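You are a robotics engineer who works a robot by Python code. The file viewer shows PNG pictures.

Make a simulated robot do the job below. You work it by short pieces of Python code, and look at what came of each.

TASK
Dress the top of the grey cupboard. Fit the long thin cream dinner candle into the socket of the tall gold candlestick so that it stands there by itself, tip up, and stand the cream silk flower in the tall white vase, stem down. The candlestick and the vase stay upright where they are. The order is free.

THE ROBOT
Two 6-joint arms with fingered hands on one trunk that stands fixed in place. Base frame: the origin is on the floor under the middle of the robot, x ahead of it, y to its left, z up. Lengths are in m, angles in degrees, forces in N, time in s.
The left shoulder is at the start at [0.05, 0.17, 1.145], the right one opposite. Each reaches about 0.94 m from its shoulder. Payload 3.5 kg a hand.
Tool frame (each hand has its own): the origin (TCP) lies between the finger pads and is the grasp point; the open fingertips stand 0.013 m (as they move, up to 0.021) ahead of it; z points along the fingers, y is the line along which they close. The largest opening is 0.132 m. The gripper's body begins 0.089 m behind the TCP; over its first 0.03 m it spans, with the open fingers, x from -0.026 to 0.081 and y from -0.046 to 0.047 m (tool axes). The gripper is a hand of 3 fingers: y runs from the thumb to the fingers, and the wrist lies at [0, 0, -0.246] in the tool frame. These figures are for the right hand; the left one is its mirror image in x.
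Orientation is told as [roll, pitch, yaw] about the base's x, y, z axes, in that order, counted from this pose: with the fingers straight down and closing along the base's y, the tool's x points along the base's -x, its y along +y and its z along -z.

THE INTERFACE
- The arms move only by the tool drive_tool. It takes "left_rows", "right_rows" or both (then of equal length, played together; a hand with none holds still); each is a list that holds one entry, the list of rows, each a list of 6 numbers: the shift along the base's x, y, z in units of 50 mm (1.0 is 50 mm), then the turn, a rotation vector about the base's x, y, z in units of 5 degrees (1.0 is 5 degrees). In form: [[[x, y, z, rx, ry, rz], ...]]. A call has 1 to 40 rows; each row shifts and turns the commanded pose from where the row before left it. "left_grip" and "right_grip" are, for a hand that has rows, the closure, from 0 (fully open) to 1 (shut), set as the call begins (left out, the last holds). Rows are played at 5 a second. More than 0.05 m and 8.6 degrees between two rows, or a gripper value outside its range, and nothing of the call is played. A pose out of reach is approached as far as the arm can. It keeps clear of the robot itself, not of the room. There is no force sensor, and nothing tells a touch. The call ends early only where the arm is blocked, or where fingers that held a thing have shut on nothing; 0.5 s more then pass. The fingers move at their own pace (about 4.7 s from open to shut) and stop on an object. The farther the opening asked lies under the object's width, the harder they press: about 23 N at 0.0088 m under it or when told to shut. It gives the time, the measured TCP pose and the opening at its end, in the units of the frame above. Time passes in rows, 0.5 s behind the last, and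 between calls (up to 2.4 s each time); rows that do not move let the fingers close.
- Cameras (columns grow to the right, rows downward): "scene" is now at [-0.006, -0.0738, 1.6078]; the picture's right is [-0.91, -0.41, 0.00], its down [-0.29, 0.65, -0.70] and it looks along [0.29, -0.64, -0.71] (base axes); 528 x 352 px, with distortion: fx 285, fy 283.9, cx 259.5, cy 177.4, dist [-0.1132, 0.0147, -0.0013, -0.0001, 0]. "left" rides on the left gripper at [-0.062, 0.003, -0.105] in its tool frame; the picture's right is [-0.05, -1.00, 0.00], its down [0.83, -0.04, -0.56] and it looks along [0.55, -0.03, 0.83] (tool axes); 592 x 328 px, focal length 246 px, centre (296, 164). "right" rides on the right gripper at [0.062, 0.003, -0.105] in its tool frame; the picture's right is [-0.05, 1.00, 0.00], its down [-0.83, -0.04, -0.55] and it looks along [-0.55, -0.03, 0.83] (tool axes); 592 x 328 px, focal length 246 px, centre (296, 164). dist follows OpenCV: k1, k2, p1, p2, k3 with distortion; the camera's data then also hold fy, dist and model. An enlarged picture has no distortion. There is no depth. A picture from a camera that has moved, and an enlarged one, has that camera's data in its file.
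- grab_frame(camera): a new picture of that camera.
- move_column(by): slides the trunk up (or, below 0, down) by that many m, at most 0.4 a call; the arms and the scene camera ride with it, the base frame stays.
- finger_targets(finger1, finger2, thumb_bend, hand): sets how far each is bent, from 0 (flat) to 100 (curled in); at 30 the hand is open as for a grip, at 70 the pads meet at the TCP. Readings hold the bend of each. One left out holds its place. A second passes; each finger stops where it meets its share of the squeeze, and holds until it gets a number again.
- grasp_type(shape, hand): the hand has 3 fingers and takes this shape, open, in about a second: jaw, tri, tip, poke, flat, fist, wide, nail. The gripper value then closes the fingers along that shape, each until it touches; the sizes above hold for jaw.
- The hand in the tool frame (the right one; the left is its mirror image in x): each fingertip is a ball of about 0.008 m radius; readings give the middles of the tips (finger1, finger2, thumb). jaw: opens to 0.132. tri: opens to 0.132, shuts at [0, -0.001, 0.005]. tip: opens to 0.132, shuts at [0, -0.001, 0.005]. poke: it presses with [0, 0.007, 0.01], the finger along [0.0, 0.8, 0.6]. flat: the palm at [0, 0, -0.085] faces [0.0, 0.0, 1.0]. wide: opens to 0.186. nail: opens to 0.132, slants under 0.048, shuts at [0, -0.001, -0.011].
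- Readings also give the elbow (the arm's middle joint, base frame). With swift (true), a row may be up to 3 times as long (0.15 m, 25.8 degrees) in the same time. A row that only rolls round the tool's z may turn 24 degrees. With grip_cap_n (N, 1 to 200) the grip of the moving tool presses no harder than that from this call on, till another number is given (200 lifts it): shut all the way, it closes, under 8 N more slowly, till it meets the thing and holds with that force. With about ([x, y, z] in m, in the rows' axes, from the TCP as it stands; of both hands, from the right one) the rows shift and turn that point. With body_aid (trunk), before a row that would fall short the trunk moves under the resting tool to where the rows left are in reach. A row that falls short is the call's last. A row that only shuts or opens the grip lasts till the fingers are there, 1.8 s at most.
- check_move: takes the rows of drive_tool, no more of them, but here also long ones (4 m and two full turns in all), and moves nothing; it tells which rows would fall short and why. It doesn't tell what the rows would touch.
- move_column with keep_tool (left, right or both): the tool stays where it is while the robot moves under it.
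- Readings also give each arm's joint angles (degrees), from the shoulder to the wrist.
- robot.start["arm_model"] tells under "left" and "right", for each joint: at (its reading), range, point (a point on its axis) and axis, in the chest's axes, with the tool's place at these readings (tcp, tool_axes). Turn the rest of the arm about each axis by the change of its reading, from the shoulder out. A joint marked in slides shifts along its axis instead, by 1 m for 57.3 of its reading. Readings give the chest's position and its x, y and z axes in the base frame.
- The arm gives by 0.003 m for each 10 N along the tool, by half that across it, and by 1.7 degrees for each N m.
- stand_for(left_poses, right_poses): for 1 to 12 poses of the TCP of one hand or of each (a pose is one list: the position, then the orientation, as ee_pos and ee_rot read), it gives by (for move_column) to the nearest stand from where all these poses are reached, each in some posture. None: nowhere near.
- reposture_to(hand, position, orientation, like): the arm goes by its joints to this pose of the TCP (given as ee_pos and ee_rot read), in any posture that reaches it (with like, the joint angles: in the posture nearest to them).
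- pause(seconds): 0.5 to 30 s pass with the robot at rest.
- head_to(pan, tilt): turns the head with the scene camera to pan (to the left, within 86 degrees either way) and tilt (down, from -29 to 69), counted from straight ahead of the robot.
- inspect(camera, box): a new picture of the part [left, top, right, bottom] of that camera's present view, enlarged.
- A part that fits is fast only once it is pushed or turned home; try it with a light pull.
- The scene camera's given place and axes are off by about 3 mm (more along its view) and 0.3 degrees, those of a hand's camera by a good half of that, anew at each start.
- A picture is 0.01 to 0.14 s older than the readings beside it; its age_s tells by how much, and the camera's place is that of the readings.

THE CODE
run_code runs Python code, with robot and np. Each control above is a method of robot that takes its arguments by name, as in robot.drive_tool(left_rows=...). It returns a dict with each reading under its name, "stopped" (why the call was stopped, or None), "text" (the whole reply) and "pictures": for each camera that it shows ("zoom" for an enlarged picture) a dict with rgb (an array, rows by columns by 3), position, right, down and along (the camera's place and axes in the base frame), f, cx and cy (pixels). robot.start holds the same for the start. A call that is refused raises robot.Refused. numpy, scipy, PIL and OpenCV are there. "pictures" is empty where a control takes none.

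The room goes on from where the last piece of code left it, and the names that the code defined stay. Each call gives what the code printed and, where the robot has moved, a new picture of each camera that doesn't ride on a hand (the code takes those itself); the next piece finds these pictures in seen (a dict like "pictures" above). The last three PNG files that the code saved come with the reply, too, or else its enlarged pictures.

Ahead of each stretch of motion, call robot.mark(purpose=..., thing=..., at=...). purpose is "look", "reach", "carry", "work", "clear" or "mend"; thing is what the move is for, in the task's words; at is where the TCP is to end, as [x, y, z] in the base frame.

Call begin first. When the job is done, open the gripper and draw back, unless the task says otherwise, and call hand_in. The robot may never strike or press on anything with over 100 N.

Request:
begin()

```text
The code runs in /workdir/runs/start0.
time_s: 0.0
left_ee_pos: [0.6829, 0.1699, 1.1037]
left_ee_rot: [0.1, 0.0, 0.0]
left_width: 0.1321
left_shape: jaw
left_bend: [30.0, 30.0, 30.0]
left_fingertips: [[-0.0119, 0.0746, 0.0051], [0.0122, 0.0743, 0.0051], [0.0002, -0.0747, 0.0039]]
left_joint angles: [0.0, 108.1, 0.0, 14.0, 0.0, -108.1, 90.0]
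left_elbow: [0.5858, 0.1694, 1.3238]
right_ee_pos: [0.6816, -0.1703, 1.0792]
right_ee_rot: [0.0, 0.0, 0.0]
right_width: 0.132
right_shape: jaw
right_bend: [30.0, 30.0, 30.0]
right_fingertips: [[0.0123, 0.0742, 0.0047], [-0.0115, 0.0738, 0.0057], [-0.0001, -0.0747, 0.0041]]
right_joint angles: [0.0, 106.0, 0.0, 13.6, 0.0, -106.0, -90.0]
right_elbow: [0.5853, -0.1691, 1.2978]
trunk travel left (down, up): [-0.63, 0.08]
chest position: [-0.0, 0.0004, 1.1434]
chest axes: [[1.0, 0.0, -0.0004], [0.0, 1.0, 0.0], [0.0004, 0.0, 1.0]]
head pan, tilt: [-65.7, 45.4]
at 0 s; pictures: scene
```

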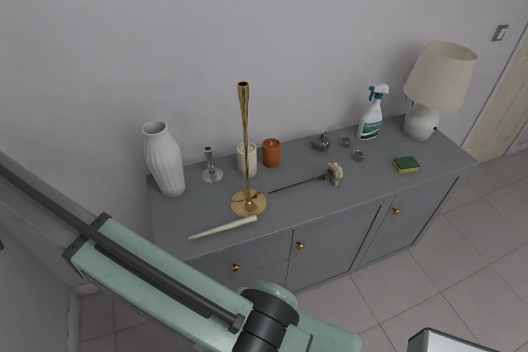

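```python
import json
from PIL import Image
s=robot.start
for k,v in s.items():
    if k not in('pictures','text'): print(k,v)
for k,p in s['pictures'].items():
    print(k,{a:b for a,b in p.items() if a!='rgb'})
def save(p,n,sc=1):
    im=Image.fromarray(p['rgb'])
    if sc!=1: im=im.resize((im.width*sc,im.height*sc),Image.LANCZOS)
    im.save(n)
z=robot.inspect(camera='scene',box=[120,65,390,245])
print(z['text'])
p=z['pictures']['zoom'];print({a:b for a,b in p.items() if a!='rgb'},p['rgb'].shape)
save(p,'a.png')
l=robot.grab_frame(camera='left')['pictures']['left'];r=robot.grab_frame(camera='right')['pictures']['right']
save(l,'l.png');save(r,'r.png')
```

```text
stopped None
time_s 0.0
left_ee_pos [0.6829, 0.1699, 1.1037]
left_ee_rot [0.1, 0.0, 0.0]
left_width 0.1321
left_shape jaw
left_bend [30.0, 30.0, 30.0]
left_fingertips [[-0.0119, 0.0746, 0.0051], [0.0122, 0.0743, 0.0051], [0.0002, -0.0747, 0.0039]]
left_joint angles [0.0, 108.1, 0.0, 14.0, 0.0, -108.1, 90.0]
left_elbow [0.5858, 0.1694, 1.3238]
right_ee_pos [0.6816, -0.1703, 1.0792]
right_ee_rot [0.0, 0.0, 0.0]
right_width 0.132
right_shape jaw
right_bend [30.0, 30.0, 30.0]
right_fingertips [[0.0123, 0.0742, 0.0047], [-0.0115, 0.0738, 0.0057], [-0.0001, -0.0747, 0.0041]]
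right_joint angles [0.0, 106.0, 0.0, 13.6, 0.0, -106.0, -90.0]
right_elbow [0.5853, -0.1691, 1.2978]
trunk travel left (down, up) [-0.63, 0.08]
chest position [-0.0, 0.0004, 1.1434]
chest axes [[1.0, 0.0, -0.0004], [0.0, 1.0, 0.0], [0.0004, 0.0, 1.0]]
head pan, tilt [-65.7, 45.4]
arm_model {'left': {'at': [0.0, 108.13, 0.01, 14.03, -0.02, -108.11, 89.96], 'range': [[-107.0, 107.0], [38.0, 138.0], [0.0, 0.0], [0.0, 16.0], [-164.0, 164.0], [-115.0, 115.0], [-172.0, 172.0]], 'point': [[0.0496, 0.17, -0.1293], [0.0495, 0.17, 0.0007], [0.3346, 0.17, 0.0942], [0.5864, 0.17, 0.1768], [0.5864, 0.17, 0.1768], [0.6814, 0.17, 0.2079], [0.6814, 0.17, 0.1429]], 'axis': [[-0.0004, 0.0, 1.0], [-0.0001, -1.0, 0.0], [0.0, 0.0, 0.0], [0.9502, -0.0001, 0.3116], [-0.9502, 0.0001, -0.3116], [0.0001, -1.0, -0.0003], [-0.0007, -0.0003, 1.0]], 'slides': [False, False, False, True, False, False, False], 'tcp': [0.6816, 0.1701, -0.0384], 'tool_axes': [[-1.0, 0.0006, -0.0007], [0.0006, 1.0, 0.0003], [0.0007, 0.0003, -1.0]]}, 'right': {'at': [0.0, 106.03, 0.0, 13.61, 0.0, -106.03, -89.99], 'range': [[-107.0, 107.0], [38.0, 138.0], [0.0, 0.0], [0.0, 16.0], [-164.0, 164.0], [-115.0, 115.0], [-172.0, 172.0]], 'point': [[0.0496, -0.17, -0.1293], [0.0495, -0.17, 0.0007], [0.3378, -0.17, 0.0837], [0.5854, -0.17, 0.1549], [0.5854, -0.17, 0.1549], [0.6815, -0.17, 0.1826], [0.6815, -0.17, 0.1176]], 'axis': [[0.0004, 0.0, -1.0], [0.0, -1.0, 0.0], [0.0, 0.0, 0.0], [0.961, 0.0, 0.2766], [0.961, 0.0, 0.2766], [0.0, -1.0, 0.0001], [0.0004, -0.0001, -1.0]], 'slides': [False, False, False, True, False, False, False], 'tcp': [0.6816, -0.17, -0.0638], 'tool_axes': [[-1.0, 0.0001, -0.0004], [0.0001, 1.0, -0.0001], [0.0004, -0.0001, -1.0]]}}
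scene {'position': array([-0.006 , -0.0738,  1.6078]), 'right': array([-9.112e-01, -4.120e-01,  4.000e-04]), 'down': array([-0.2936,  0.6488, -0.702 ]), 'along': array([ 0.289 , -0.6398, -0.7122]), 'f': 285.0, 'cx': 259.5, 'cy': 177.4, 'fy': 283.9, 'dist': array([-1.132e-01,  1.470e-02, -1.300e-03, -1.000e-04,  0.000e+00]), 'model': 'radial', 'age_s': 0.014}
right {'position': array([ 0.6213, -0.1669,  1.185 ]), 'right': array([ 5.300e-02,  9.986e-01, -7.000e-04]), 'down': array([ 0.8306, -0.0437,  0.555 ]), 'along': array([ 0.5543, -0.0299, -0.8318]), 'f': 246.3, 'cx': 296.0, 'cy': 164.0, 'age_s': 0.021}
left {'position': array([0.7453, 0.1741, 1.2105]), 'right': array([ 0.0516, -0.9987, -0.    ]), 'down': array([-0.8311, -0.043 ,  0.5544]), 'along': array([-0.5537, -0.0285, -0.8322]), 'f': 246.3, 'cx': 296.0, 'cy': 164.0, 'age_s': 0.034}
1.87 times; it has an f, cx and cy of its own
{'position': array([-0.006 , -0.0738,  1.6078]), 'right': array([-9.112e-01, -4.120e-01,  4.000e-04]), 'down': array([-0.2936,  0.6488, -0.702 ]), 'along': array([ 0.289 , -0.6398, -0.7122]), 'f': 532.9, 'cx': 273.1, 'cy': 221.5, 'age_s': 0.014} (354, 528, 3)
at 0 s; pictures: a.png, l.png, r.png
```

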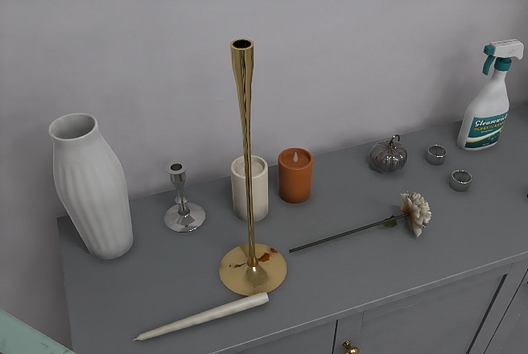

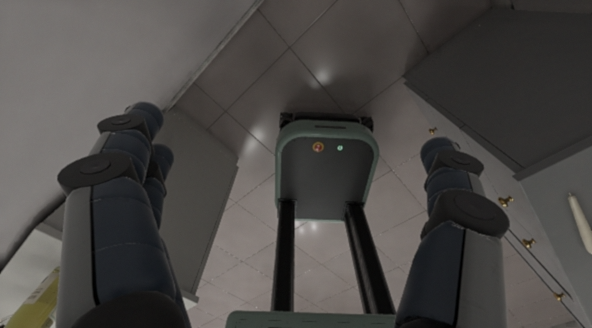

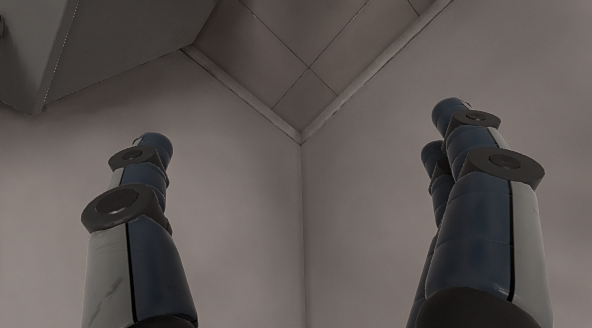

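```python
import cv2
from scipy.spatial.transform import Rotation as R
np.set_printoptions(precision=4,suppress=True)
def ray(p,u,v):
    f=p['f'];fy=p.get('fy',f)
    if p.get('dist') is not None:
        K=np.array([[f,0,p['cx']],[0,fy,p['cy']],[0,0,1]])
        x,y=cv2.undistortPoints(np.array([[[u,v]]],float),K,np.array(p['dist'],float))[0,0]
    else: x,y=(u-p['cx'])/f,(v-p['cy'])/fy
    d=np.array(p['along'])+x*np.array(p['right'])+y*np.array(p['down'])
    return np.array(p['position']),d/np.linalg.norm(d)
def onz(p,u,v,z):
    o,d=ray(p,u,v);return o+d*(z-o[2])/d[2]
def proj(p,X):
    d=np.array(X)-p['position'];z=d@p['along'];x=d@p['right']/z;y=d@p['down']/z
    if p.get('dist') is not None:
        k1,k2,p1,p2,k3=p['dist'];r2=x*x+y*y;g=1+k1*r2+k2*r2*r2+k3*r2**3
        x,y=x*g+2*p1*x*y+p2*(r2+2*x*x),y*g+p1*(r2+2*y*y)+2*p2*x*y
    return np.array([p['cx']+p['f']*x,p['cy']+p.get('fy',p['f'])*y])
def tri(*rays):
    A=np.zeros((3,3));b=np.zeros(3)
    for o,d in rays:
        M=np.eye(3)-np.outer(d,d);A+=M;b+=M@o
    X=np.linalg.solve(A,b)
    return X,[np.linalg.norm(np.cross(X-o,d)) for o,d in rays]
def zoom(cam,box,n=None,sc=2):
    p=robot.inspect(camera=cam,box=[int(b) for b in box])['pictures']['zoom']
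    if n: save(p,n,sc)
    return p
S0=robot.grab_frame(camera='scene')['pictures']['scene'];L0=l;R0=r
save(S0,'s.png',3)
Zc=zoom('scene',[178,190,278,257],'a.png')
Zf=zoom('scene',[260,145,360,212],'b.png')
```

```text
at 0 s; pictures: s.png, a.png, b.png
```

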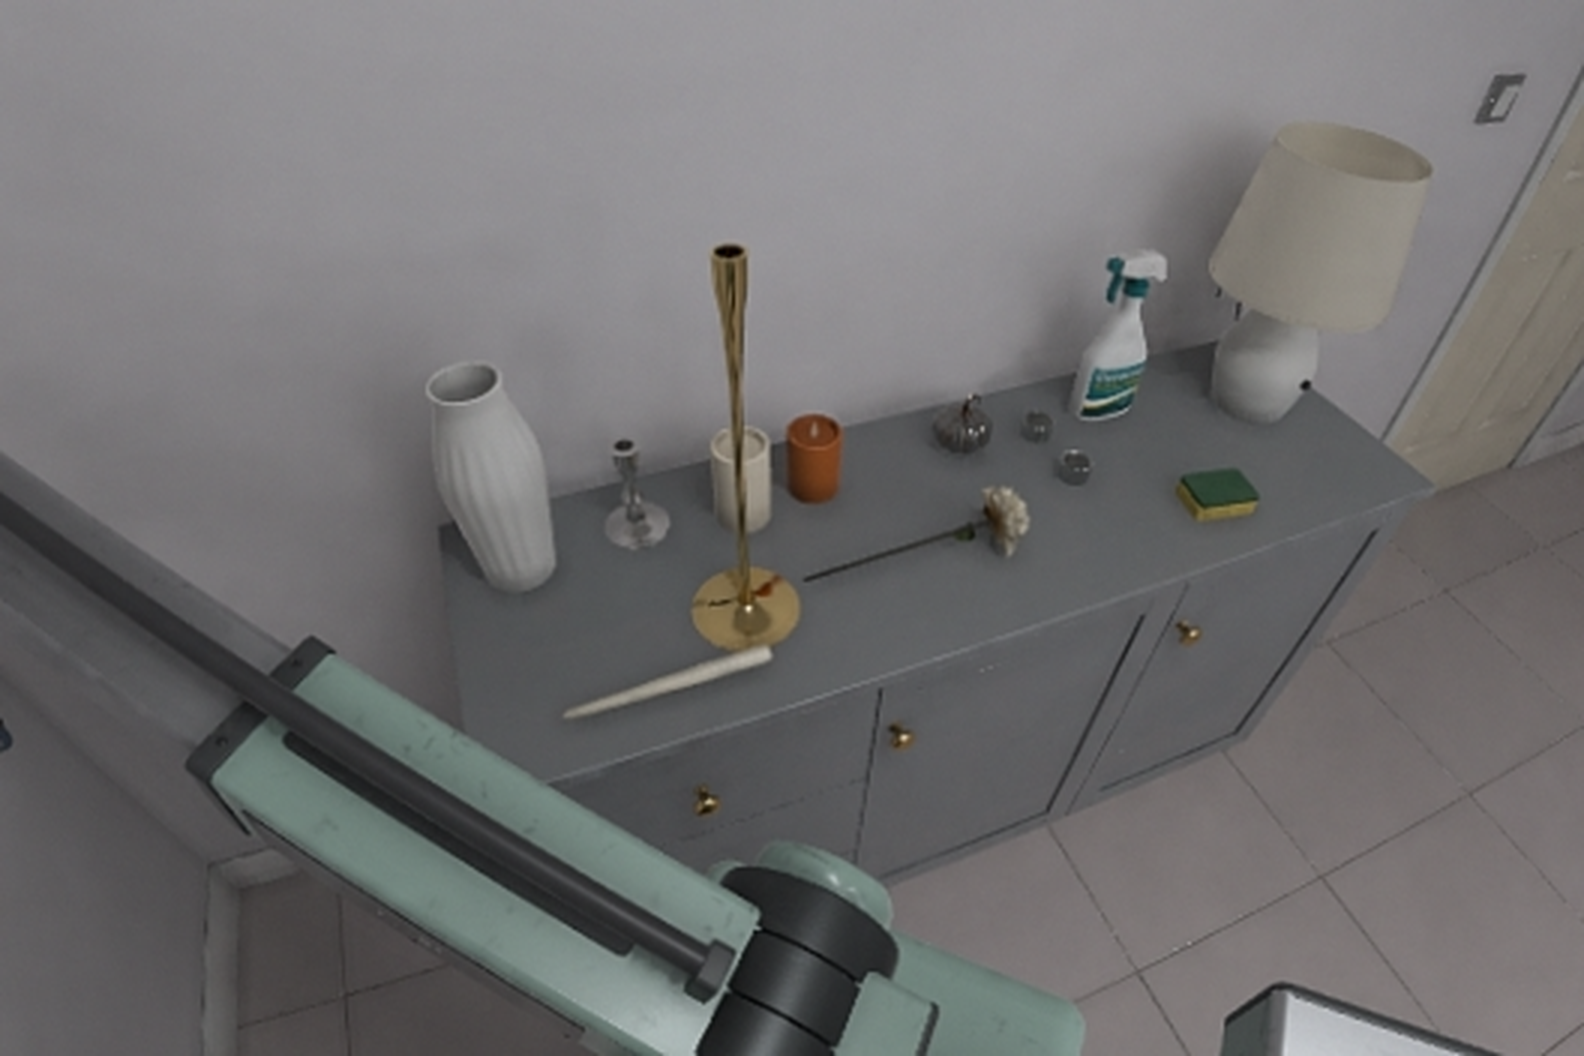

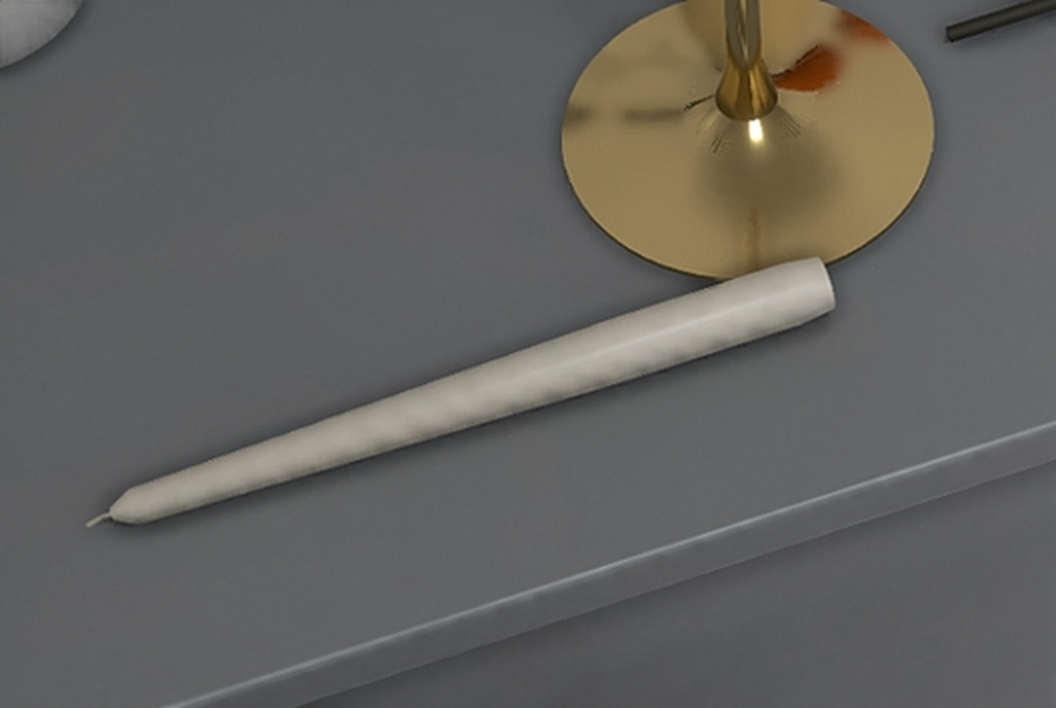

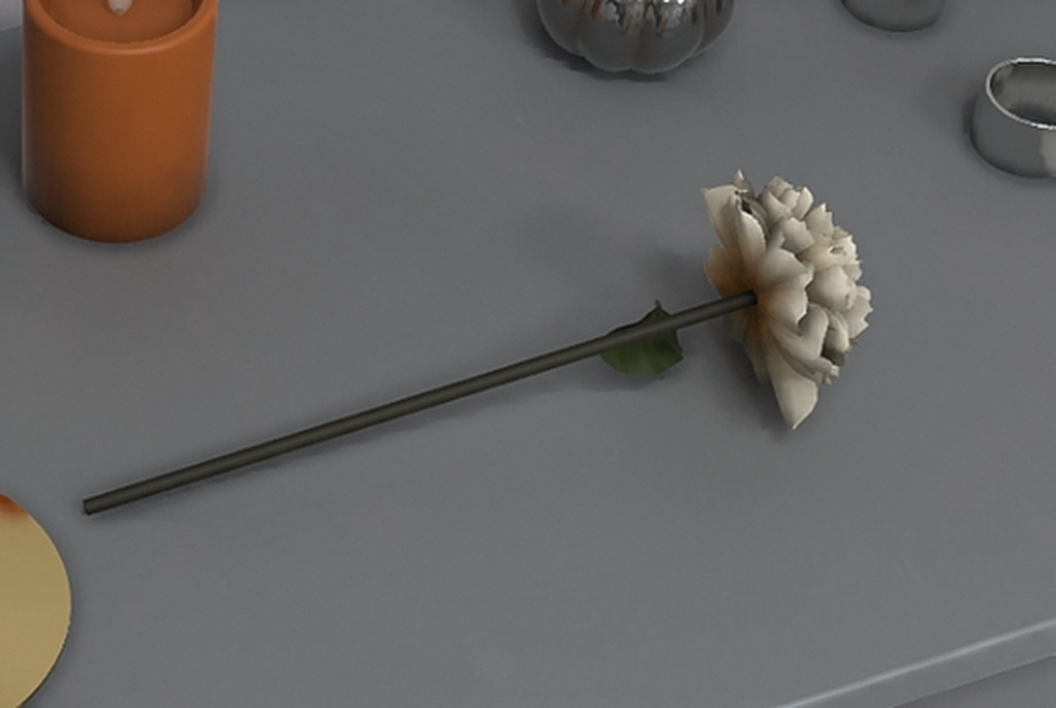

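```python
ZL=zoom('left',[492,170,592,270],'a.png')
print(ZL['rgb'].shape,{a:b for a,b in ZL.items() if a!='rgb'})
Zs=zoom('scene',[200,65,288,124],'b.png')
Zv=zoom('scene',[110,110,240,205],'c.png')
print(Zv['rgb'].shape)
```

```text
(328, 592, 3) {'position': array([0.7453, 0.1741, 1.2105]), 'right': array([ 0.0516, -0.9987, -0.    ]), 'down': array([-0.8311, -0.043 ,  0.5544]), 'along': array([-0.5537, -0.0285, -0.8322]), 'f': 807.8, 'cx': -378.9, 'cy': -19.7, 'age_s': 0.034}
(354, 528, 3)
at 0 s; pictures: a.png, b.png, c.png
```

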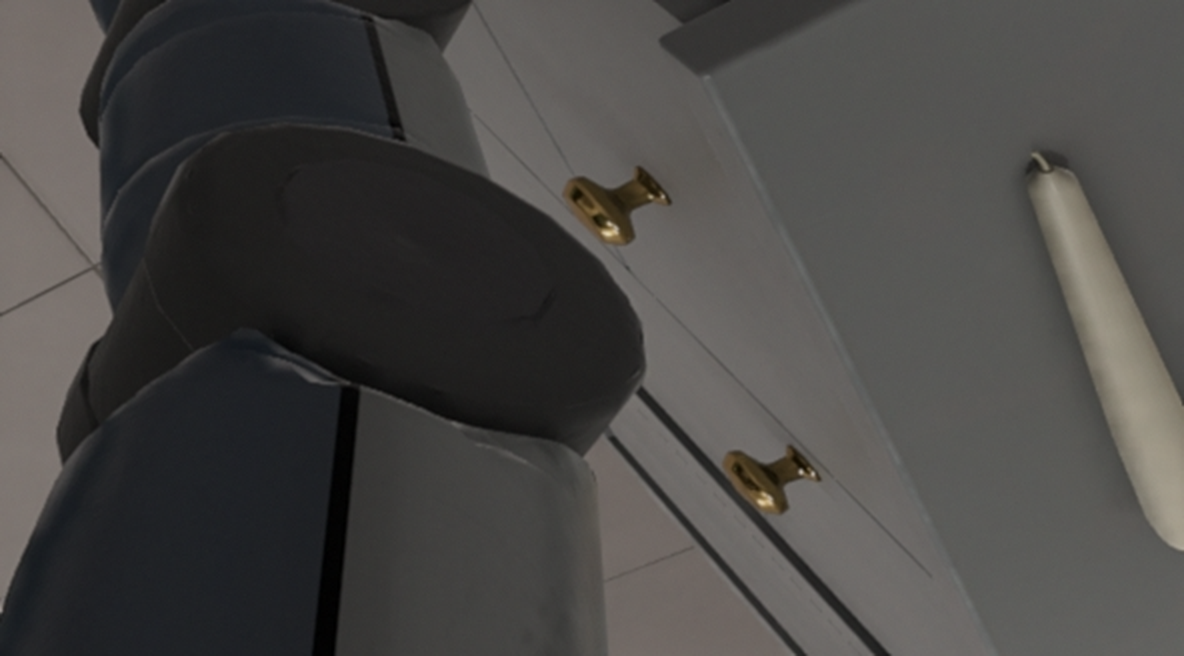

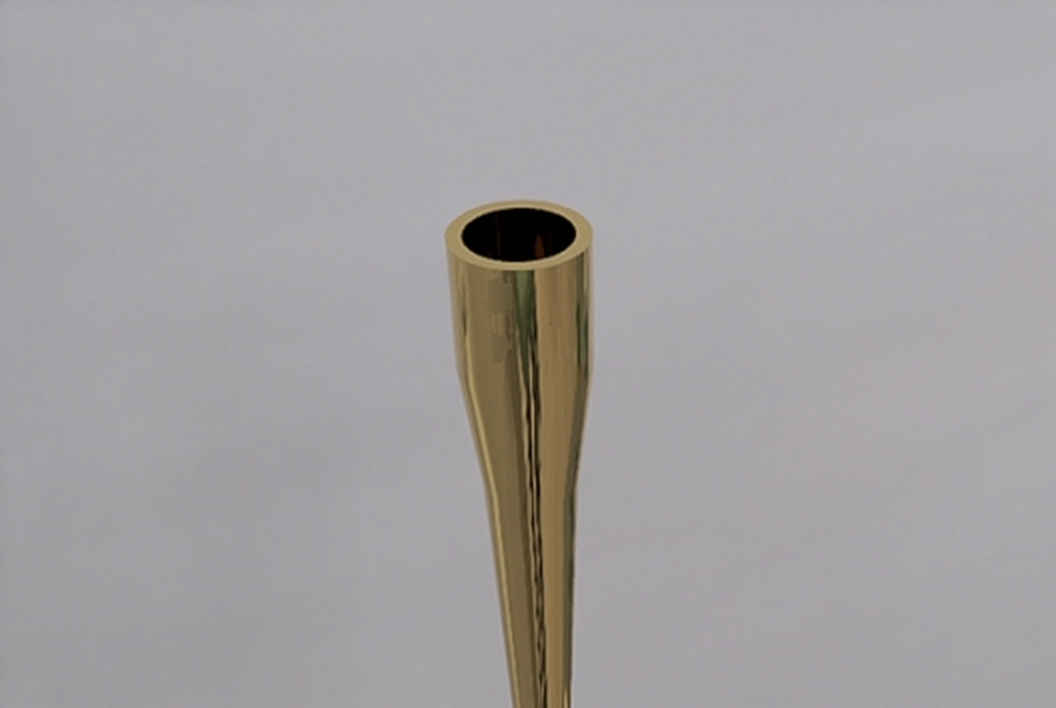

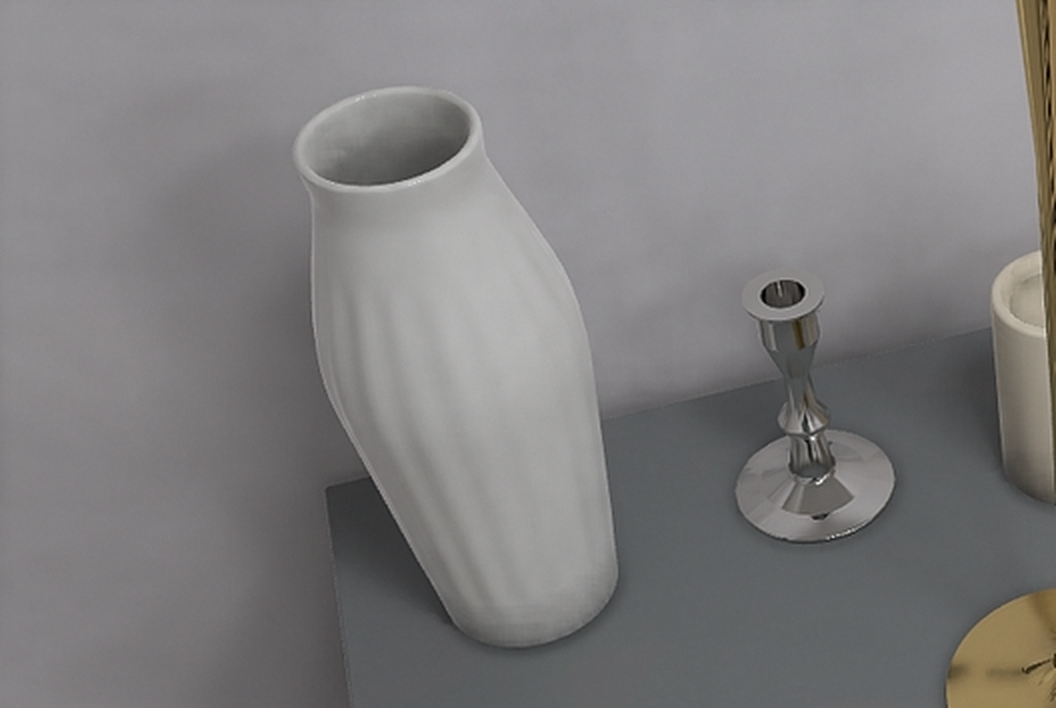

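```python
def r2(p,u,v,sc=2): return ray(p,u/sc,v/sc)
def o2(p,u,v,z,sc=2): return onz(p,u/sc,v/sc,z)
print('wick end',tri(r2(Zc,87,525),r2(ZL,1033,154)))
print('wick root',tri(r2(Zc,110,514),r2(ZL,1048,171)))
print('knob1',tri(r2(S0,706,804,3),r2(ZL,597,211)))
print('knob2',tri(r2(S0,901,739,3),r2(ZL,752,482)))
for H in (0.80,0.82,0.84):
    print(H)
    for n,uv in dict(backleft=(440,527),frontright=(1432,487),front1=(560,780),front2=(900,681),left2=(465,725),back2=(1200,346)).items():
        print(n,o2(S0,*uv,H,3))
print('floor',o2(S0,900,880,0,3),o2(S0,1245,738,0,3),o2(S0,240,888,0,3), onz(R0,302,140,0))
```

```text
wick end (array([ 0.4259, -0.4341,  0.8003]), [np.float64(0.0018717884383559055), np.float64(0.001871788438355805)])
wick root (array([ 0.4208, -0.4399,  0.8026]), [np.float64(0.0023469134088186933), np.float64(0.0023469134088188797)])
knob1 (array([ 0.2702, -0.4739,  0.6559]), [np.float64(0.0004172076417250623), np.float64(0.00041720764172508226)])
knob2 (array([ 0.086 , -0.6569,  0.6538]), [np.float64(0.0002958852604682634), np.float64(0.0002958852604681076)])
0.8
backleft [ 0.7447 -0.6186  0.8   ]
frontright [-0.5388 -1.2929  0.8   ]
front1 [ 0.3793 -0.3724  0.8   ]
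front2 [ 0.0975 -0.639   0.8   ]
left2 [ 0.5133 -0.3831  0.8   ]
back2 [-0.1657 -1.5279  0.8   ]
0.82
backleft [ 0.7261 -0.6051  0.82  ]
frontright [-0.5256 -1.2627  0.82  ]
front1 [ 0.3698 -0.365   0.82  ]
front2 [ 0.0949 -0.625   0.82  ]
left2 [ 0.5005 -0.3754  0.82  ]
back2 [-0.1618 -1.4919  0.82  ]
0.84
backleft [ 0.7075 -0.5916  0.84  ]
frontright [-0.5124 -1.2325  0.84  ]
front1 [ 0.3603 -0.3576  0.84  ]
front2 [ 0.0924 -0.611   0.84  ]
left2 [ 0.4876 -0.3678  0.84  ]
back2 [-0.1578 -1.4559  0.84  ]
floor [ 0.0479 -0.7588  0.    ] [-0.5565 -1.3581  0.    ] [ 1.2035 -0.1819  0.    ] [ 1.2562 -0.1687  0.    ]
at 0 s; pictures: none, as the robot has not moved
```

```python
H=0.795
ct=o2(Zc,110,514,H+0.007);cb=o2(Zc,826,284,H+0.011)
print('candle tip',ct,'base',cb,np.linalg.norm(ct-cb))
def size(p,X,px,sc=2): return px/sc/p['f']*((np.array(X)-p['position'])@p['along'])
print('dia',size(Zc,cb,62),size(Zc,cb,52),size(Zc,ct,38))
a=o2(Zc,562,140,H+.002);b=o2(Zc,934,128,H+.002);c=o2(Zc,750,279,H+.002)
print(a,b,c,np.linalg.norm(a-b))
cs=(a+b)/2;print('stick',cs)
def overxy(p,u,v,xy,sc=2):
    o,d=r2(p,u,v,sc);t=((np.array(xy[:2])-o[:2])@d[:2])/(d[:2]@d[:2]);return o+t*d
top=overxy(Zs,518.5,235,cs);print('top',top,size(Zs,top,148),size(Zs,top,115))
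vb=o2(Zv,532,580,H);print('vase base',vb,size(Zv,vb,175))
vt=overxy(Zv,388,138,vb);print('vase top',vt,size(Zv,vt,190),size(Zv,vt,165))
fe=o2(Zf,87,507,H+.003);print('stem end',fe,size(Zf,fe,16))
for h in (.03,.04,.05):
    fh=o2(Zf,755,298,H+h);print(fh,np.linalg.norm(fh-fe),size(Zf,fh,255))
print('head top',o2(Zf,865,275,H+.045))
for n,uv in dict(cream=(742,510),orange=(814,480),silver=(636,525),pump=(962,438),t1=(1075,474),t2=(1037,433),spray=(1105,405)).items(): print(n,o2(S0,*uv,H,3))
```

```text
candle tip [ 0.4192 -0.438   0.802 ] base [ 0.2487 -0.6106  0.806 ] 0.24262448951600893
dia 0.02090098654115113 0.01752985967967514 0.012054578872070718
[ 0.3636 -0.6352  0.797 ] [ 0.2452 -0.6949  0.797 ] [ 0.276  -0.6078  0.797 ] 0.132642594315904
stick [ 0.3044 -0.665   0.797 ]
top [ 0.3063 -0.664   1.2682] 0.031997235518492796 0.02486271678801805
vase base [ 0.6046 -0.6119  0.795 ] 0.094348958583615
vase top [ 0.6052 -0.6113  1.0827] 0.08332910390507169 0.07236474812808857
stem end [ 0.2573 -0.7376  0.798 ] 0.005839805966641336
[ 0.0598 -0.9162  0.825 ] 0.2676489057740007 0.09635063997114172
[ 0.0589 -0.9054  0.835 ] 0.26245088692838464 0.0951197937783576
[ 0.0581 -0.8947  0.845 ] 0.25798840462949074 0.09388894758557345
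head top [ 0.0241 -0.929   0.84  ]
cream [ 0.387  -0.8224  0.795 ]
orange [ 0.3209 -0.9201  0.795 ]
silver [ 0.5047 -0.7371  0.795 ]
pump [ 0.154  -1.1006  0.795 ]
t1 [-0.0198 -1.0901  0.795 ]
t2 [ 0.0518 -1.1614  0.795 ]
spray [-0.0343 -1.2807  0.795 ]
at 0 s; pictures: none, as the robot has not moved
```

```python
from scipy.interpolate import CubicSpline, PchipInterpolator
from scipy.spatial.transform import Slerp, RotationSpline
D=np.diag([-1.,1,-1])
def Rx(a):return R.from_euler('x',a,degrees=True).as_matrix()
def Ry(a):return R.from_euler('y',a,degrees=True).as_matrix()
def Rz(a):return R.from_euler('z',a,degrees=True).as_matrix()
def rpy2M(r): return R.from_euler('xyz',r,degrees=True).as_matrix()@D
def M2rpy(M): return R.from_matrix(M@D).as_euler('xyz',degrees=True)
T0=Ry(-90)@D
st=dict(robot.start)
def SH(): return np.array(st['chest position'])+[0.0495,-0.17,0.0007]
def fk(q):
    j1,j2,L,j5,j6,j7=q
    A=Rz(-j1)@Ry(90-j2);w=SH()+A[:,0]*L
    M=A@Rx(j5)@Ry(-j6)@T0@Rz(j7+90)
    return w+0.246*M[:,2],M
def ik(p,M):
    w=p-0.246*M[:,2]-SH();L=np.linalg.norm(w)
    j1=-np.degrees(np.arctan2(w[1],w[0]));j2=90+np.degrees(np.arcsin(w[2]/L))
    A=Rz(-j1)@Ry(90-j2);z=A.T@M[:,2]
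    j6=-np.degrees(np.arccos(z[0]));j5=np.degrees(np.arctan2(z[1],-z[2]))
    B=(A@Rx(j5)@Ry(-j6)@T0).T@M
    j7=(np.degrees(np.arctan2(B[1,0],B[0,0]))-90+180)%360-180
    return np.array([j1,j2,L,j5,j6,j7])
def cur(): return np.array(st['right_ee_pos']),rpy2M(st['right_ee_rot'])
print(ik(*cur()))
def unit(v): v=np.array(v,float);return v/np.linalg.norm(v)
def frame(x,z):
    x=unit(x);z=np.array(z,float);z=unit(z-x*(z@x));return np.column_stack([x,np.cross(z,x),z])
def resample(P,Ms,v=0.035,w=6.5,ramp=3):
    P=np.array(P);Rs=R.from_matrix(Ms)
    c=np.maximum(np.linalg.norm(np.diff(P,axis=0),axis=1)/v,np.degrees((Rs[1:]*Rs[:-1].inv()).magnitude())/w)+1e-9
    s=np.r_[0,np.cumsum(c)];n=int(np.ceil(s[-1]+ramp))
    k=np.arange(n);wt=np.minimum(1,np.minimum(k+1,n-k)/(ramp+1));t=np.r_[0,np.cumsum(wt)]/wt.sum()*s[-1];t=np.clip(t,0,s[-1])
    return np.column_stack([np.interp(t,s,P[:,i]) for i in range(3)]),Slerp(s,Rs)(t).as_matrix()
def jpath(qs,ts=None,**k):
    ts=np.arange(len(qs)) if ts is None else np.array(ts)
    Q=PchipInterpolator(ts,np.array(qs))(np.linspace(0,ts[-1],300))
    F=[fk(q) for q in Q];return resample([f[0] for f in F],[f[1] for f in F],**k)
def cpath(ps,Ms,ts=None,**k):
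    ts=np.arange(len(ps)) if ts is None else np.array(ts)
    t=np.linspace(0,ts[-1],300)
    rv=(R.from_matrix(Ms)*R.from_matrix(Ms[0]).inv()).as_rotvec()
    return resample(PchipInterpolator(ts,np.array(ps))(t),(R.from_rotvec(PchipInterpolator(ts,rv)(t))*R.from_matrix(Ms[0])).as_matrix(),**k)
def rows(P,Ms):
    Rs=R.from_matrix(Ms)
    return np.hstack([np.diff(P,axis=0)/0.05,np.degrees((Rs[1:]*Rs[:-1].inv()).as_rotvec())/5]).round(5).tolist()
def go(P,Ms,**k):
    global st
    r=robot.drive_tool(right_rows=[rows(P,Ms)],**k);st=r
    print('stopped',r['stopped'],'t',r['time_s'],r['right_ee_pos'],r['right_ee_rot'],'w',r['right_width'],r['right_fingertips'],r['right_joint angles'],r['chest position'])
    print(' err',(cur()[0]-P[-1])*1000,np.degrees(R.from_matrix(cur()[1]@Ms[-1].T).as_rotvec()))
    return r
CS=np.array([0.305,-0.665]);VS=np.array([0.605,-0.611])
obs={'pole':(CS,.016,H,1.27),'foot':(CS,.067,H,H+.01),'vase':(VS,.072,H,1.02),'neck':(VS,.045,1.0,1.085),'cream':((.387,-.822),.04,H,.93),'orange':((.321,-.92),.04,H,.91),'silver':((.505,-.737),.02,H,.94)}
def spheres(p,M,held=()):
    S=[(p+M@np.array(c),r) for c,r in [((0,.02,-.005),.025),((0,-.02,-.005),.02),((0,.04,-.05),.032),((0,-.04,-.05),.03),((0,0,-.11),.055),((.06,0,-.11),.032),((0,0,-.17),.05),((0,0,-.246),.06)]+list(held)]
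    w=p-.246*M[:,2]
    return S+[(w+(SH()-w)*t,.06) for t in np.linspace(0,.7,10)]
def clear(p,M,held=()):
    out={}
    for n,(c,r,z0,z1) in obs.items():
        out[n]=min(np.hypot(max(0,np.linalg.norm(x[:2]-c)-r),max(0,x[2]-z1,z0-x[2]))-rr for x,rr in spheres(p,M,held))
    n=min(out,key=out.get);return n,round(out[n],3)
def report(P,Ms,held=(),step=2):
    for i in list(range(0,len(P)-1,step))+[len(P)-1]: print(i,P[i].round(3),M2rpy(Ms[i]).round(0),ik(P[i],Ms[i]).round(2),clear(P[i],Ms[i],held))
fh=o2(Zf,755,298,H+.04);sd=unit(fe-fh)
Mf=frame(sd,[.08,-.1,-1]);gf=fh+sd*.045
pre=gf-Mf[:,2]*.085
print(ik(gf,Mf),ik(pre,Mf))
q0=ik(*cur())
P,Ms=jpath([q0,[32,114,.48,0,-114,-70],[60,115,.435,0,-113,-55],[80,108,.50,-2,-100,-42],ik(pre,Mf)])
report(P,Ms)
print(robot.check_move(right_rows=[rows(P,Ms)[:40]])['text'])
Zf2=zoom('scene',[305,155,355,190],'b.png')
```

```text
[   0.0635  105.9873    0.6575    0.     -105.9873  -90.0635]
[ 85.7305  83.6352   0.6667  -2.2709 -72.929  -36.0269] [ 85.4453  90.8457   0.6469  -2.2572 -80.1451 -36.0269]
0 [ 0.682 -0.17   1.079] [ 0.  0. -0.] [   0.06  105.99    0.66   -0.   -105.99  -90.06] ('vase', np.float64(0.323))
2 [ 0.666 -0.191  1.082] [-0.  0. -3.] [   1.96  106.63    0.64    0.   -106.68  -88.8 ] ('vase', np.float64(0.302))
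4 [ 0.626 -0.236  1.089] [ -0.   0. -11.] [   6.54  108.16    0.61    0.   -108.34  -85.79] ('vase', np.float64(0.26))
6 [ 0.576 -0.283  1.094] [ -0.   0. -20.] [  12.13  109.94    0.57    0.   -110.24  -82.16] ('vase', np.float64(0.224))
8 [ 0.522 -0.326  1.097] [ -0.   0. -30.] [  18.28  111.67    0.54    0.   -112.02  -78.26] ('neck', np.float64(0.204))
10 [ 0.466 -0.366  1.096] [ -0.   0. -41.] [  25.26  113.19    0.5    -0.   -113.47  -73.97] ('vase', np.float64(0.199))
12 [ 0.414 -0.409  1.093] [  0.  -0. -54.] [  33.24  114.07    0.48   -0.   -114.    -69.3 ] ('vase', np.float64(0.194))
14 [ 0.364 -0.448  1.088] [  0.  -1. -67.] [  41.55  114.5     0.46   -0.   -113.89  -64.81] ('pole', np.float64(0.154))
16 [ 0.312 -0.482  1.084] [  1.  -1. -80.] [  50.    114.83    0.44   -0.   -113.6   -60.45] ('pole', np.float64(0.114))
18 [ 0.261 -0.512  1.082] [  1.  -2. -92.] [  58.33  114.99    0.44   -0.   -113.13  -55.98] ('pole', np.float64(0.092))
20 [ 0.216 -0.55   1.08 ] [   2.   -3. -105.] [  66.24  114.33    0.44   -0.31 -111.35  -51.25] ('pole', np.float64(0.071))
22 [ 0.173 -0.602  1.073] [   3.   -4. -117.] [  73.5   112.1     0.46   -1.17 -107.03  -46.72] ('pole', np.float64(0.061))
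24 [ 0.136 -0.659  1.06 ] [   4.   -6. -127.] [  79.06  108.91    0.49   -1.92 -101.47  -42.82] ('pole', np.float64(0.089))
26 [ 0.115 -0.719  1.034] [   6.   -8. -133.] [ 82.3  104.5    0.53  -2.12 -95.2  -39.79] ('pole', np.float64(0.1))
28 [ 0.101 -0.776  0.997] [   7.   -8. -137.] [ 84.23  99.55   0.57  -2.21 -89.44 -37.83] ('pole', np.float64(0.118))
30 [ 0.095 -0.827  0.951] [   7.   -8. -139.] [ 85.23  94.54   0.62  -2.25 -84.03 -36.58] ('pole', np.float64(0.137))
32 [ 0.095 -0.855  0.919] [   7.   -8. -140.] [ 85.44  91.45   0.64  -2.26 -80.78 -36.1 ] ('pole', np.float64(0.14))
33 [ 0.095 -0.861  0.912] [   7.   -8. -140.] [ 85.45  90.85   0.65  -2.26 -80.15 -36.03] ('orange', np.float64(0.14))
every row is in reach
right fingertips at the last pose, as now bent (base frame): [[0.153, -0.909, 0.916], [0.135, -0.924, 0.919], [0.046, -0.805, 0.9]]
at 0 s; pictures: scene, b.png
```

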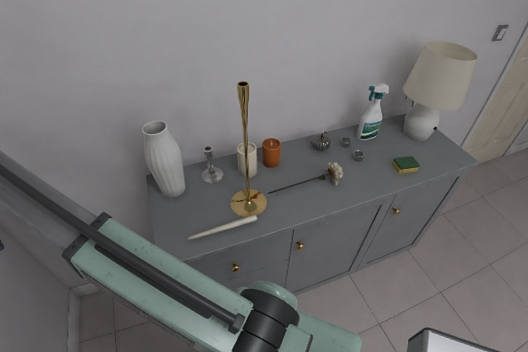

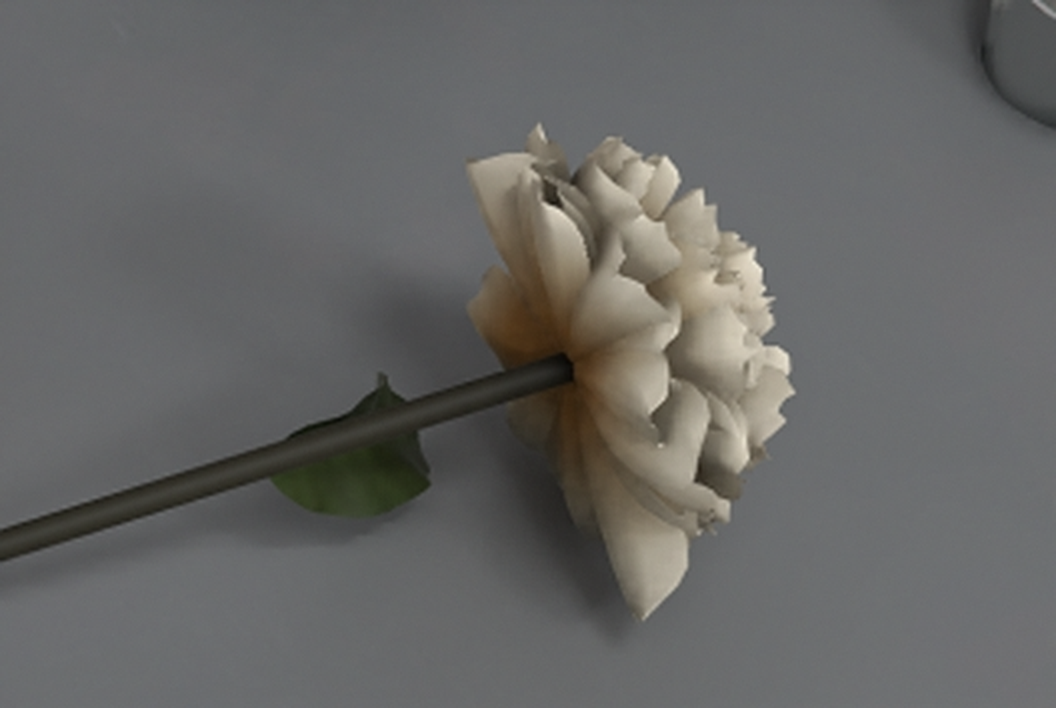

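```python
robot.mark(purpose='reach',thing='cream silk flower',at=gf.round(3).tolist())
q1=np.array([40,114,.45,0,-114,-64])
P,Ms=jpath([q0,[18,111,.53,0,-111,-78],q1])
go(P,Ms,right_grip=0.68)
R1=robot.grab_frame(camera='right')['pictures']['right'];save(R1,'r.png',2)
S1=robot.grab_frame(camera='scene')['pictures']['scene'];save(S1,'s.png',2)
```

```text
stopped None t 4.5 [0.3646, -0.4342, 1.0824] [-0.1, 0.1, -66.0] w 0.0427 [[0.0119, 0.0289, 0.005], [-0.012, 0.0299, 0.0046], [0.0003, -0.0309, 0.0035]] [40.0, 114.1, 0.0, 1.8, 0.1, -114.2, -64.0] [-0.0004, 0.0001, 1.1434]
 err [ 0.1826 -0.3529  1.2685] [0.0507 0.132  0.0001]
at 4 s; pictures: scene, r.png, s.png
```

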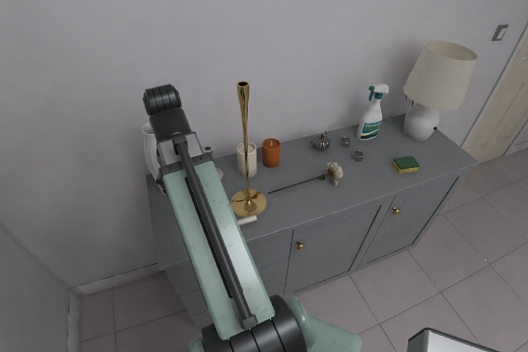

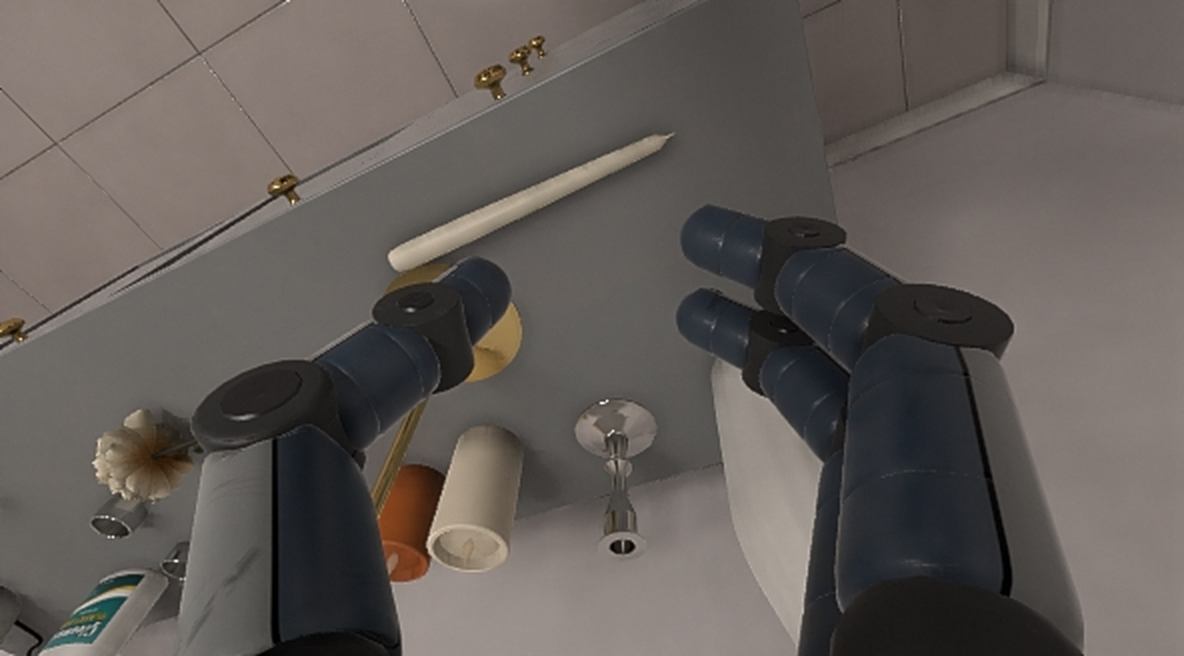

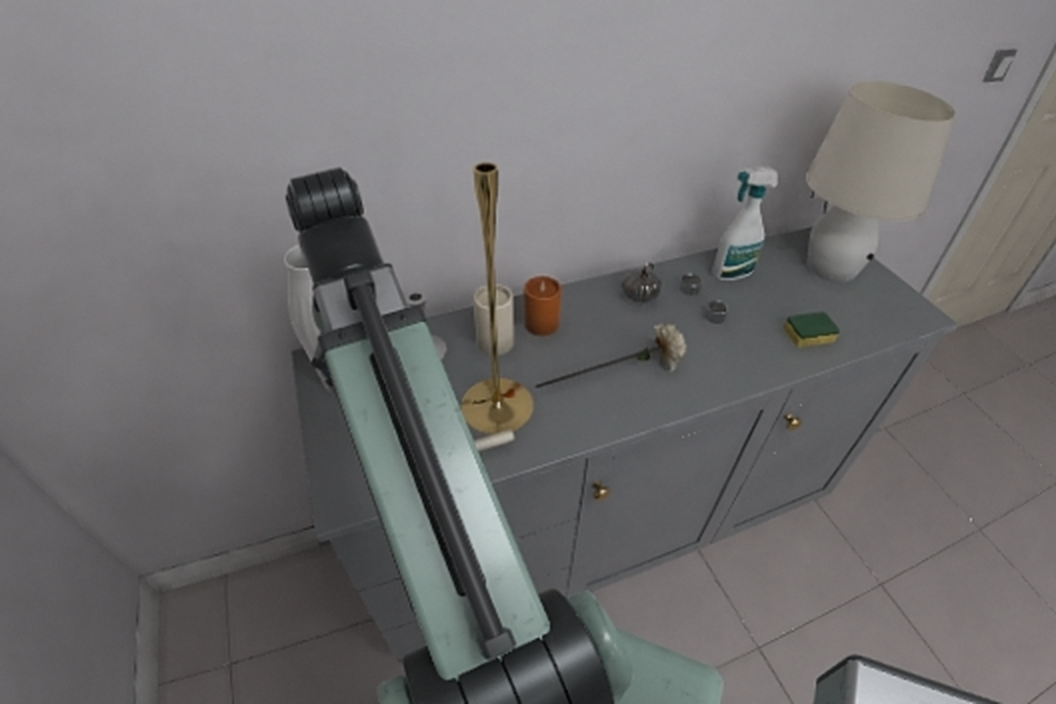

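```python
ZR1c=zoom('right',[180,55,350,149],'a.png')
ZR1f=zoom('right',[20,195,140,261],'b.png')
ZR1s=zoom('right',[200,140,400,290],'c.png')
def totool(p,u,v,x,sc=2):
    t,M=cur();o,d=r2(p,u,v,sc);o=M.T@(o-t);d=M.T@d;return o+d*(x-o[0])/d[0]
print(totool(R1,803,232,.022),totool(R1,942,312,.025),totool(R1,415,300,.01),totool(R1,258,390,.013),totool(R1,712,238,.012))
```

```text
[ 0.022   0.0425 -0.0164] [ 0.025   0.0476 -0.0507] [ 0.01   -0.0363 -0.0145] [ 0.013  -0.0509 -0.046 ] [0.012  0.0304 0.0055]
at 4 s; pictures: a.png, b.png, c.png
```

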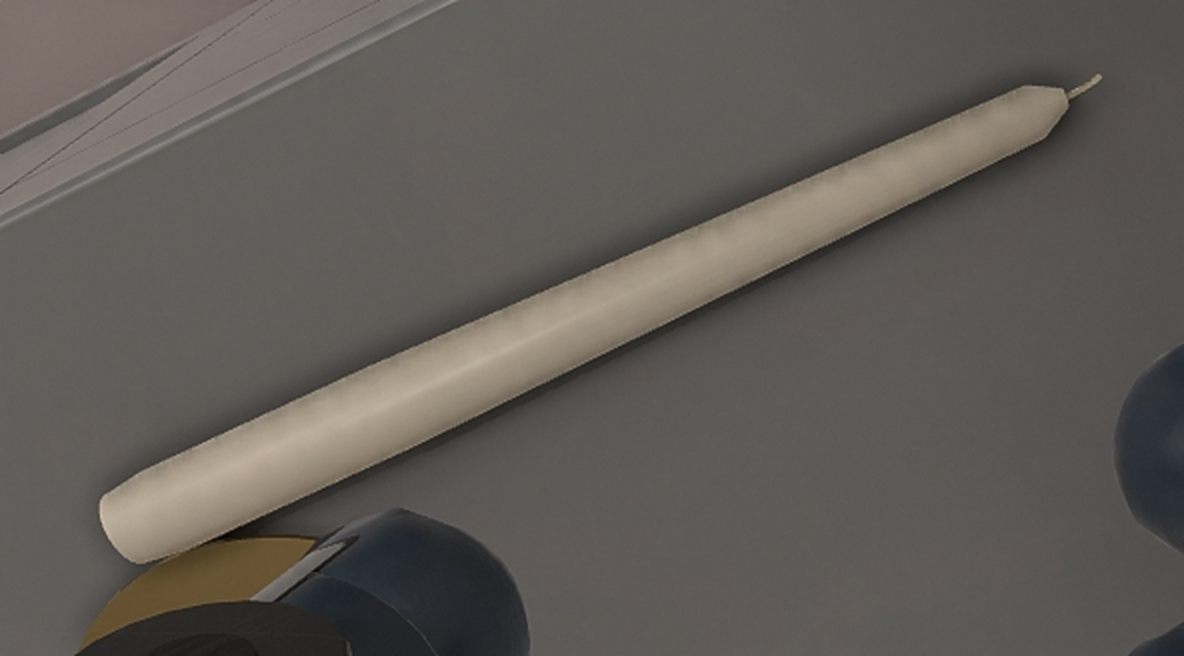

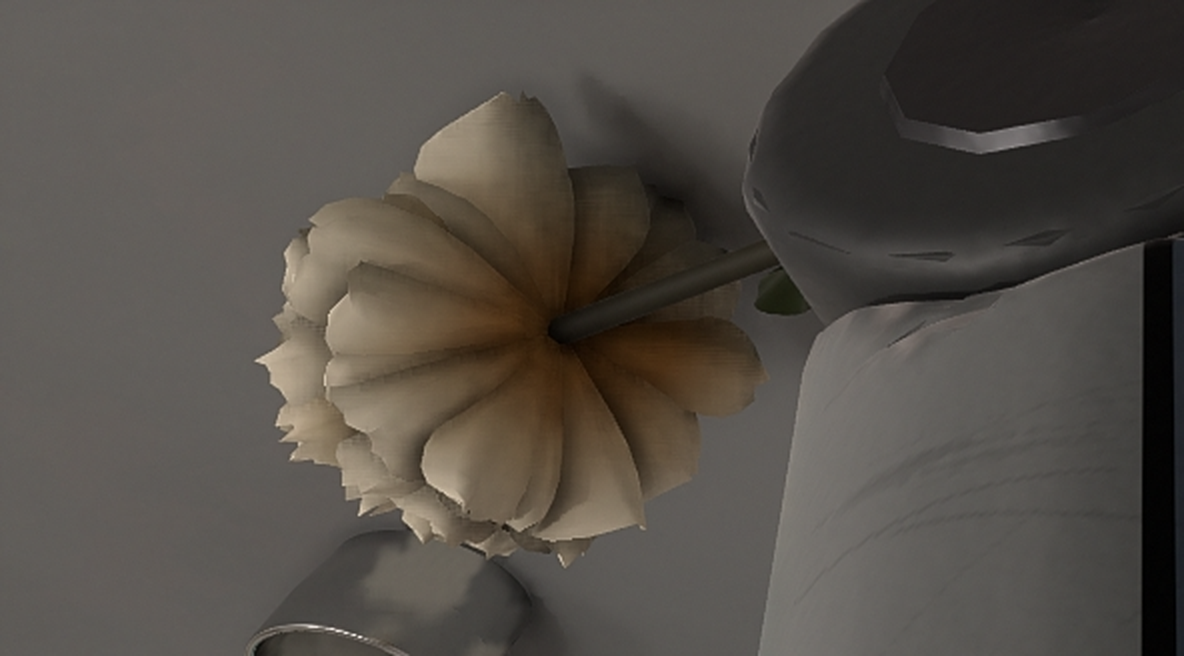

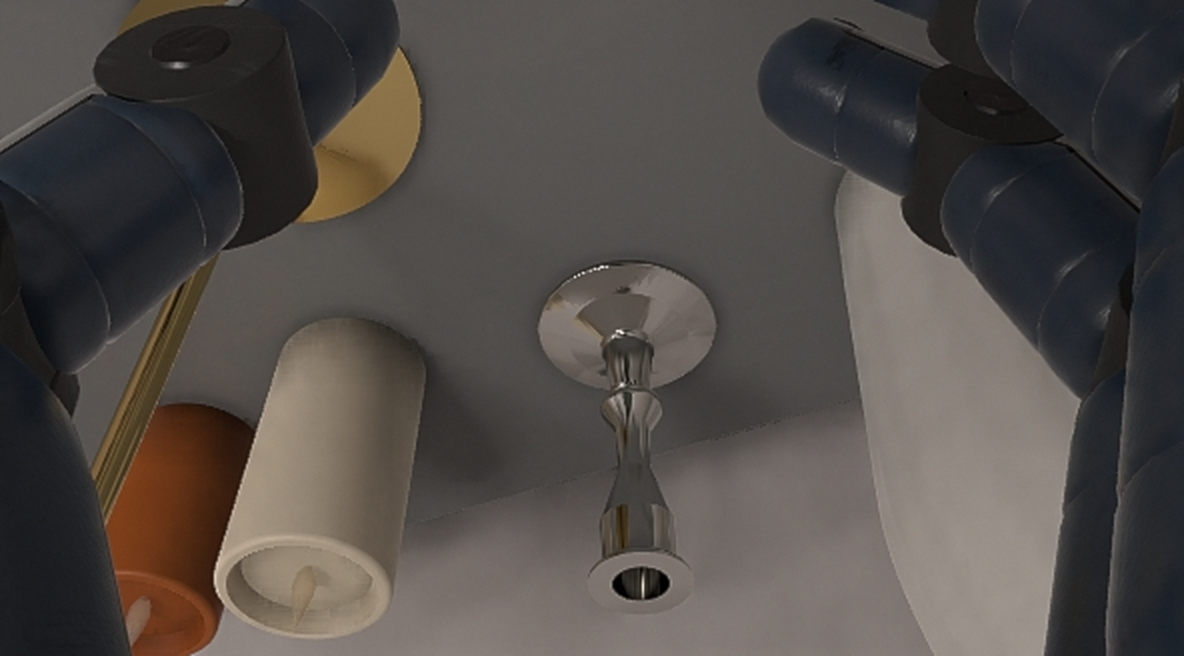

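```python
print('wick end',tri(r2(Zc,87,525),r2(ZR1c,1101,76)),tri(r2(ZL,1033,154),r2(ZR1c,1101,76)))
print('wick root',tri(r2(Zc,110,514),r2(ZR1c,1066,97)))
print('base',tri(r2(Zc,826,283),r2(ZR1c,117,529)))
print('neck',tri(r2(Zf2,570,367),r2(ZR1f,560,330)))
print('petal',tri(r2(Zf2,642,619),r2(ZR1f,512,93)))
print('silver',tri(r2(Zv,783,294),r2(ZR1s,641,582)))
```

```text
wick end (array([ 0.4308, -0.4333,  0.793 ]), [np.float64(0.0034093485239345745), np.float64(0.003409348523934746)]) (array([ 0.4303, -0.4292,  0.8056]), [np.float64(0.0001593889505834038), np.float64(0.0001593889505835632)])
wick root (array([ 0.4259, -0.4398,  0.7934]), [np.float64(0.003017782187483124), np.float64(0.0030177821874832356)])
base (array([ 0.2508, -0.6147,  0.7997]), [np.float64(0.00040263373434524445), np.float64(0.00040263373434534664)])
neck (array([ 0.0593, -0.9092,  0.8328]), [np.float64(0.0006249604907052199), np.float64(0.000624960490705204)])
petal (array([ 0.0317, -0.8795,  0.8014]), [np.float64(0.00018686282387982617), np.float64(0.00018686282387980483)])
silver (array([ 0.5153, -0.7507,  0.9229]), [np.float64(0.002820124127754759), np.float64(0.002820124127754364)])
at 4 s; pictures: none, as the robot has not moved
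```

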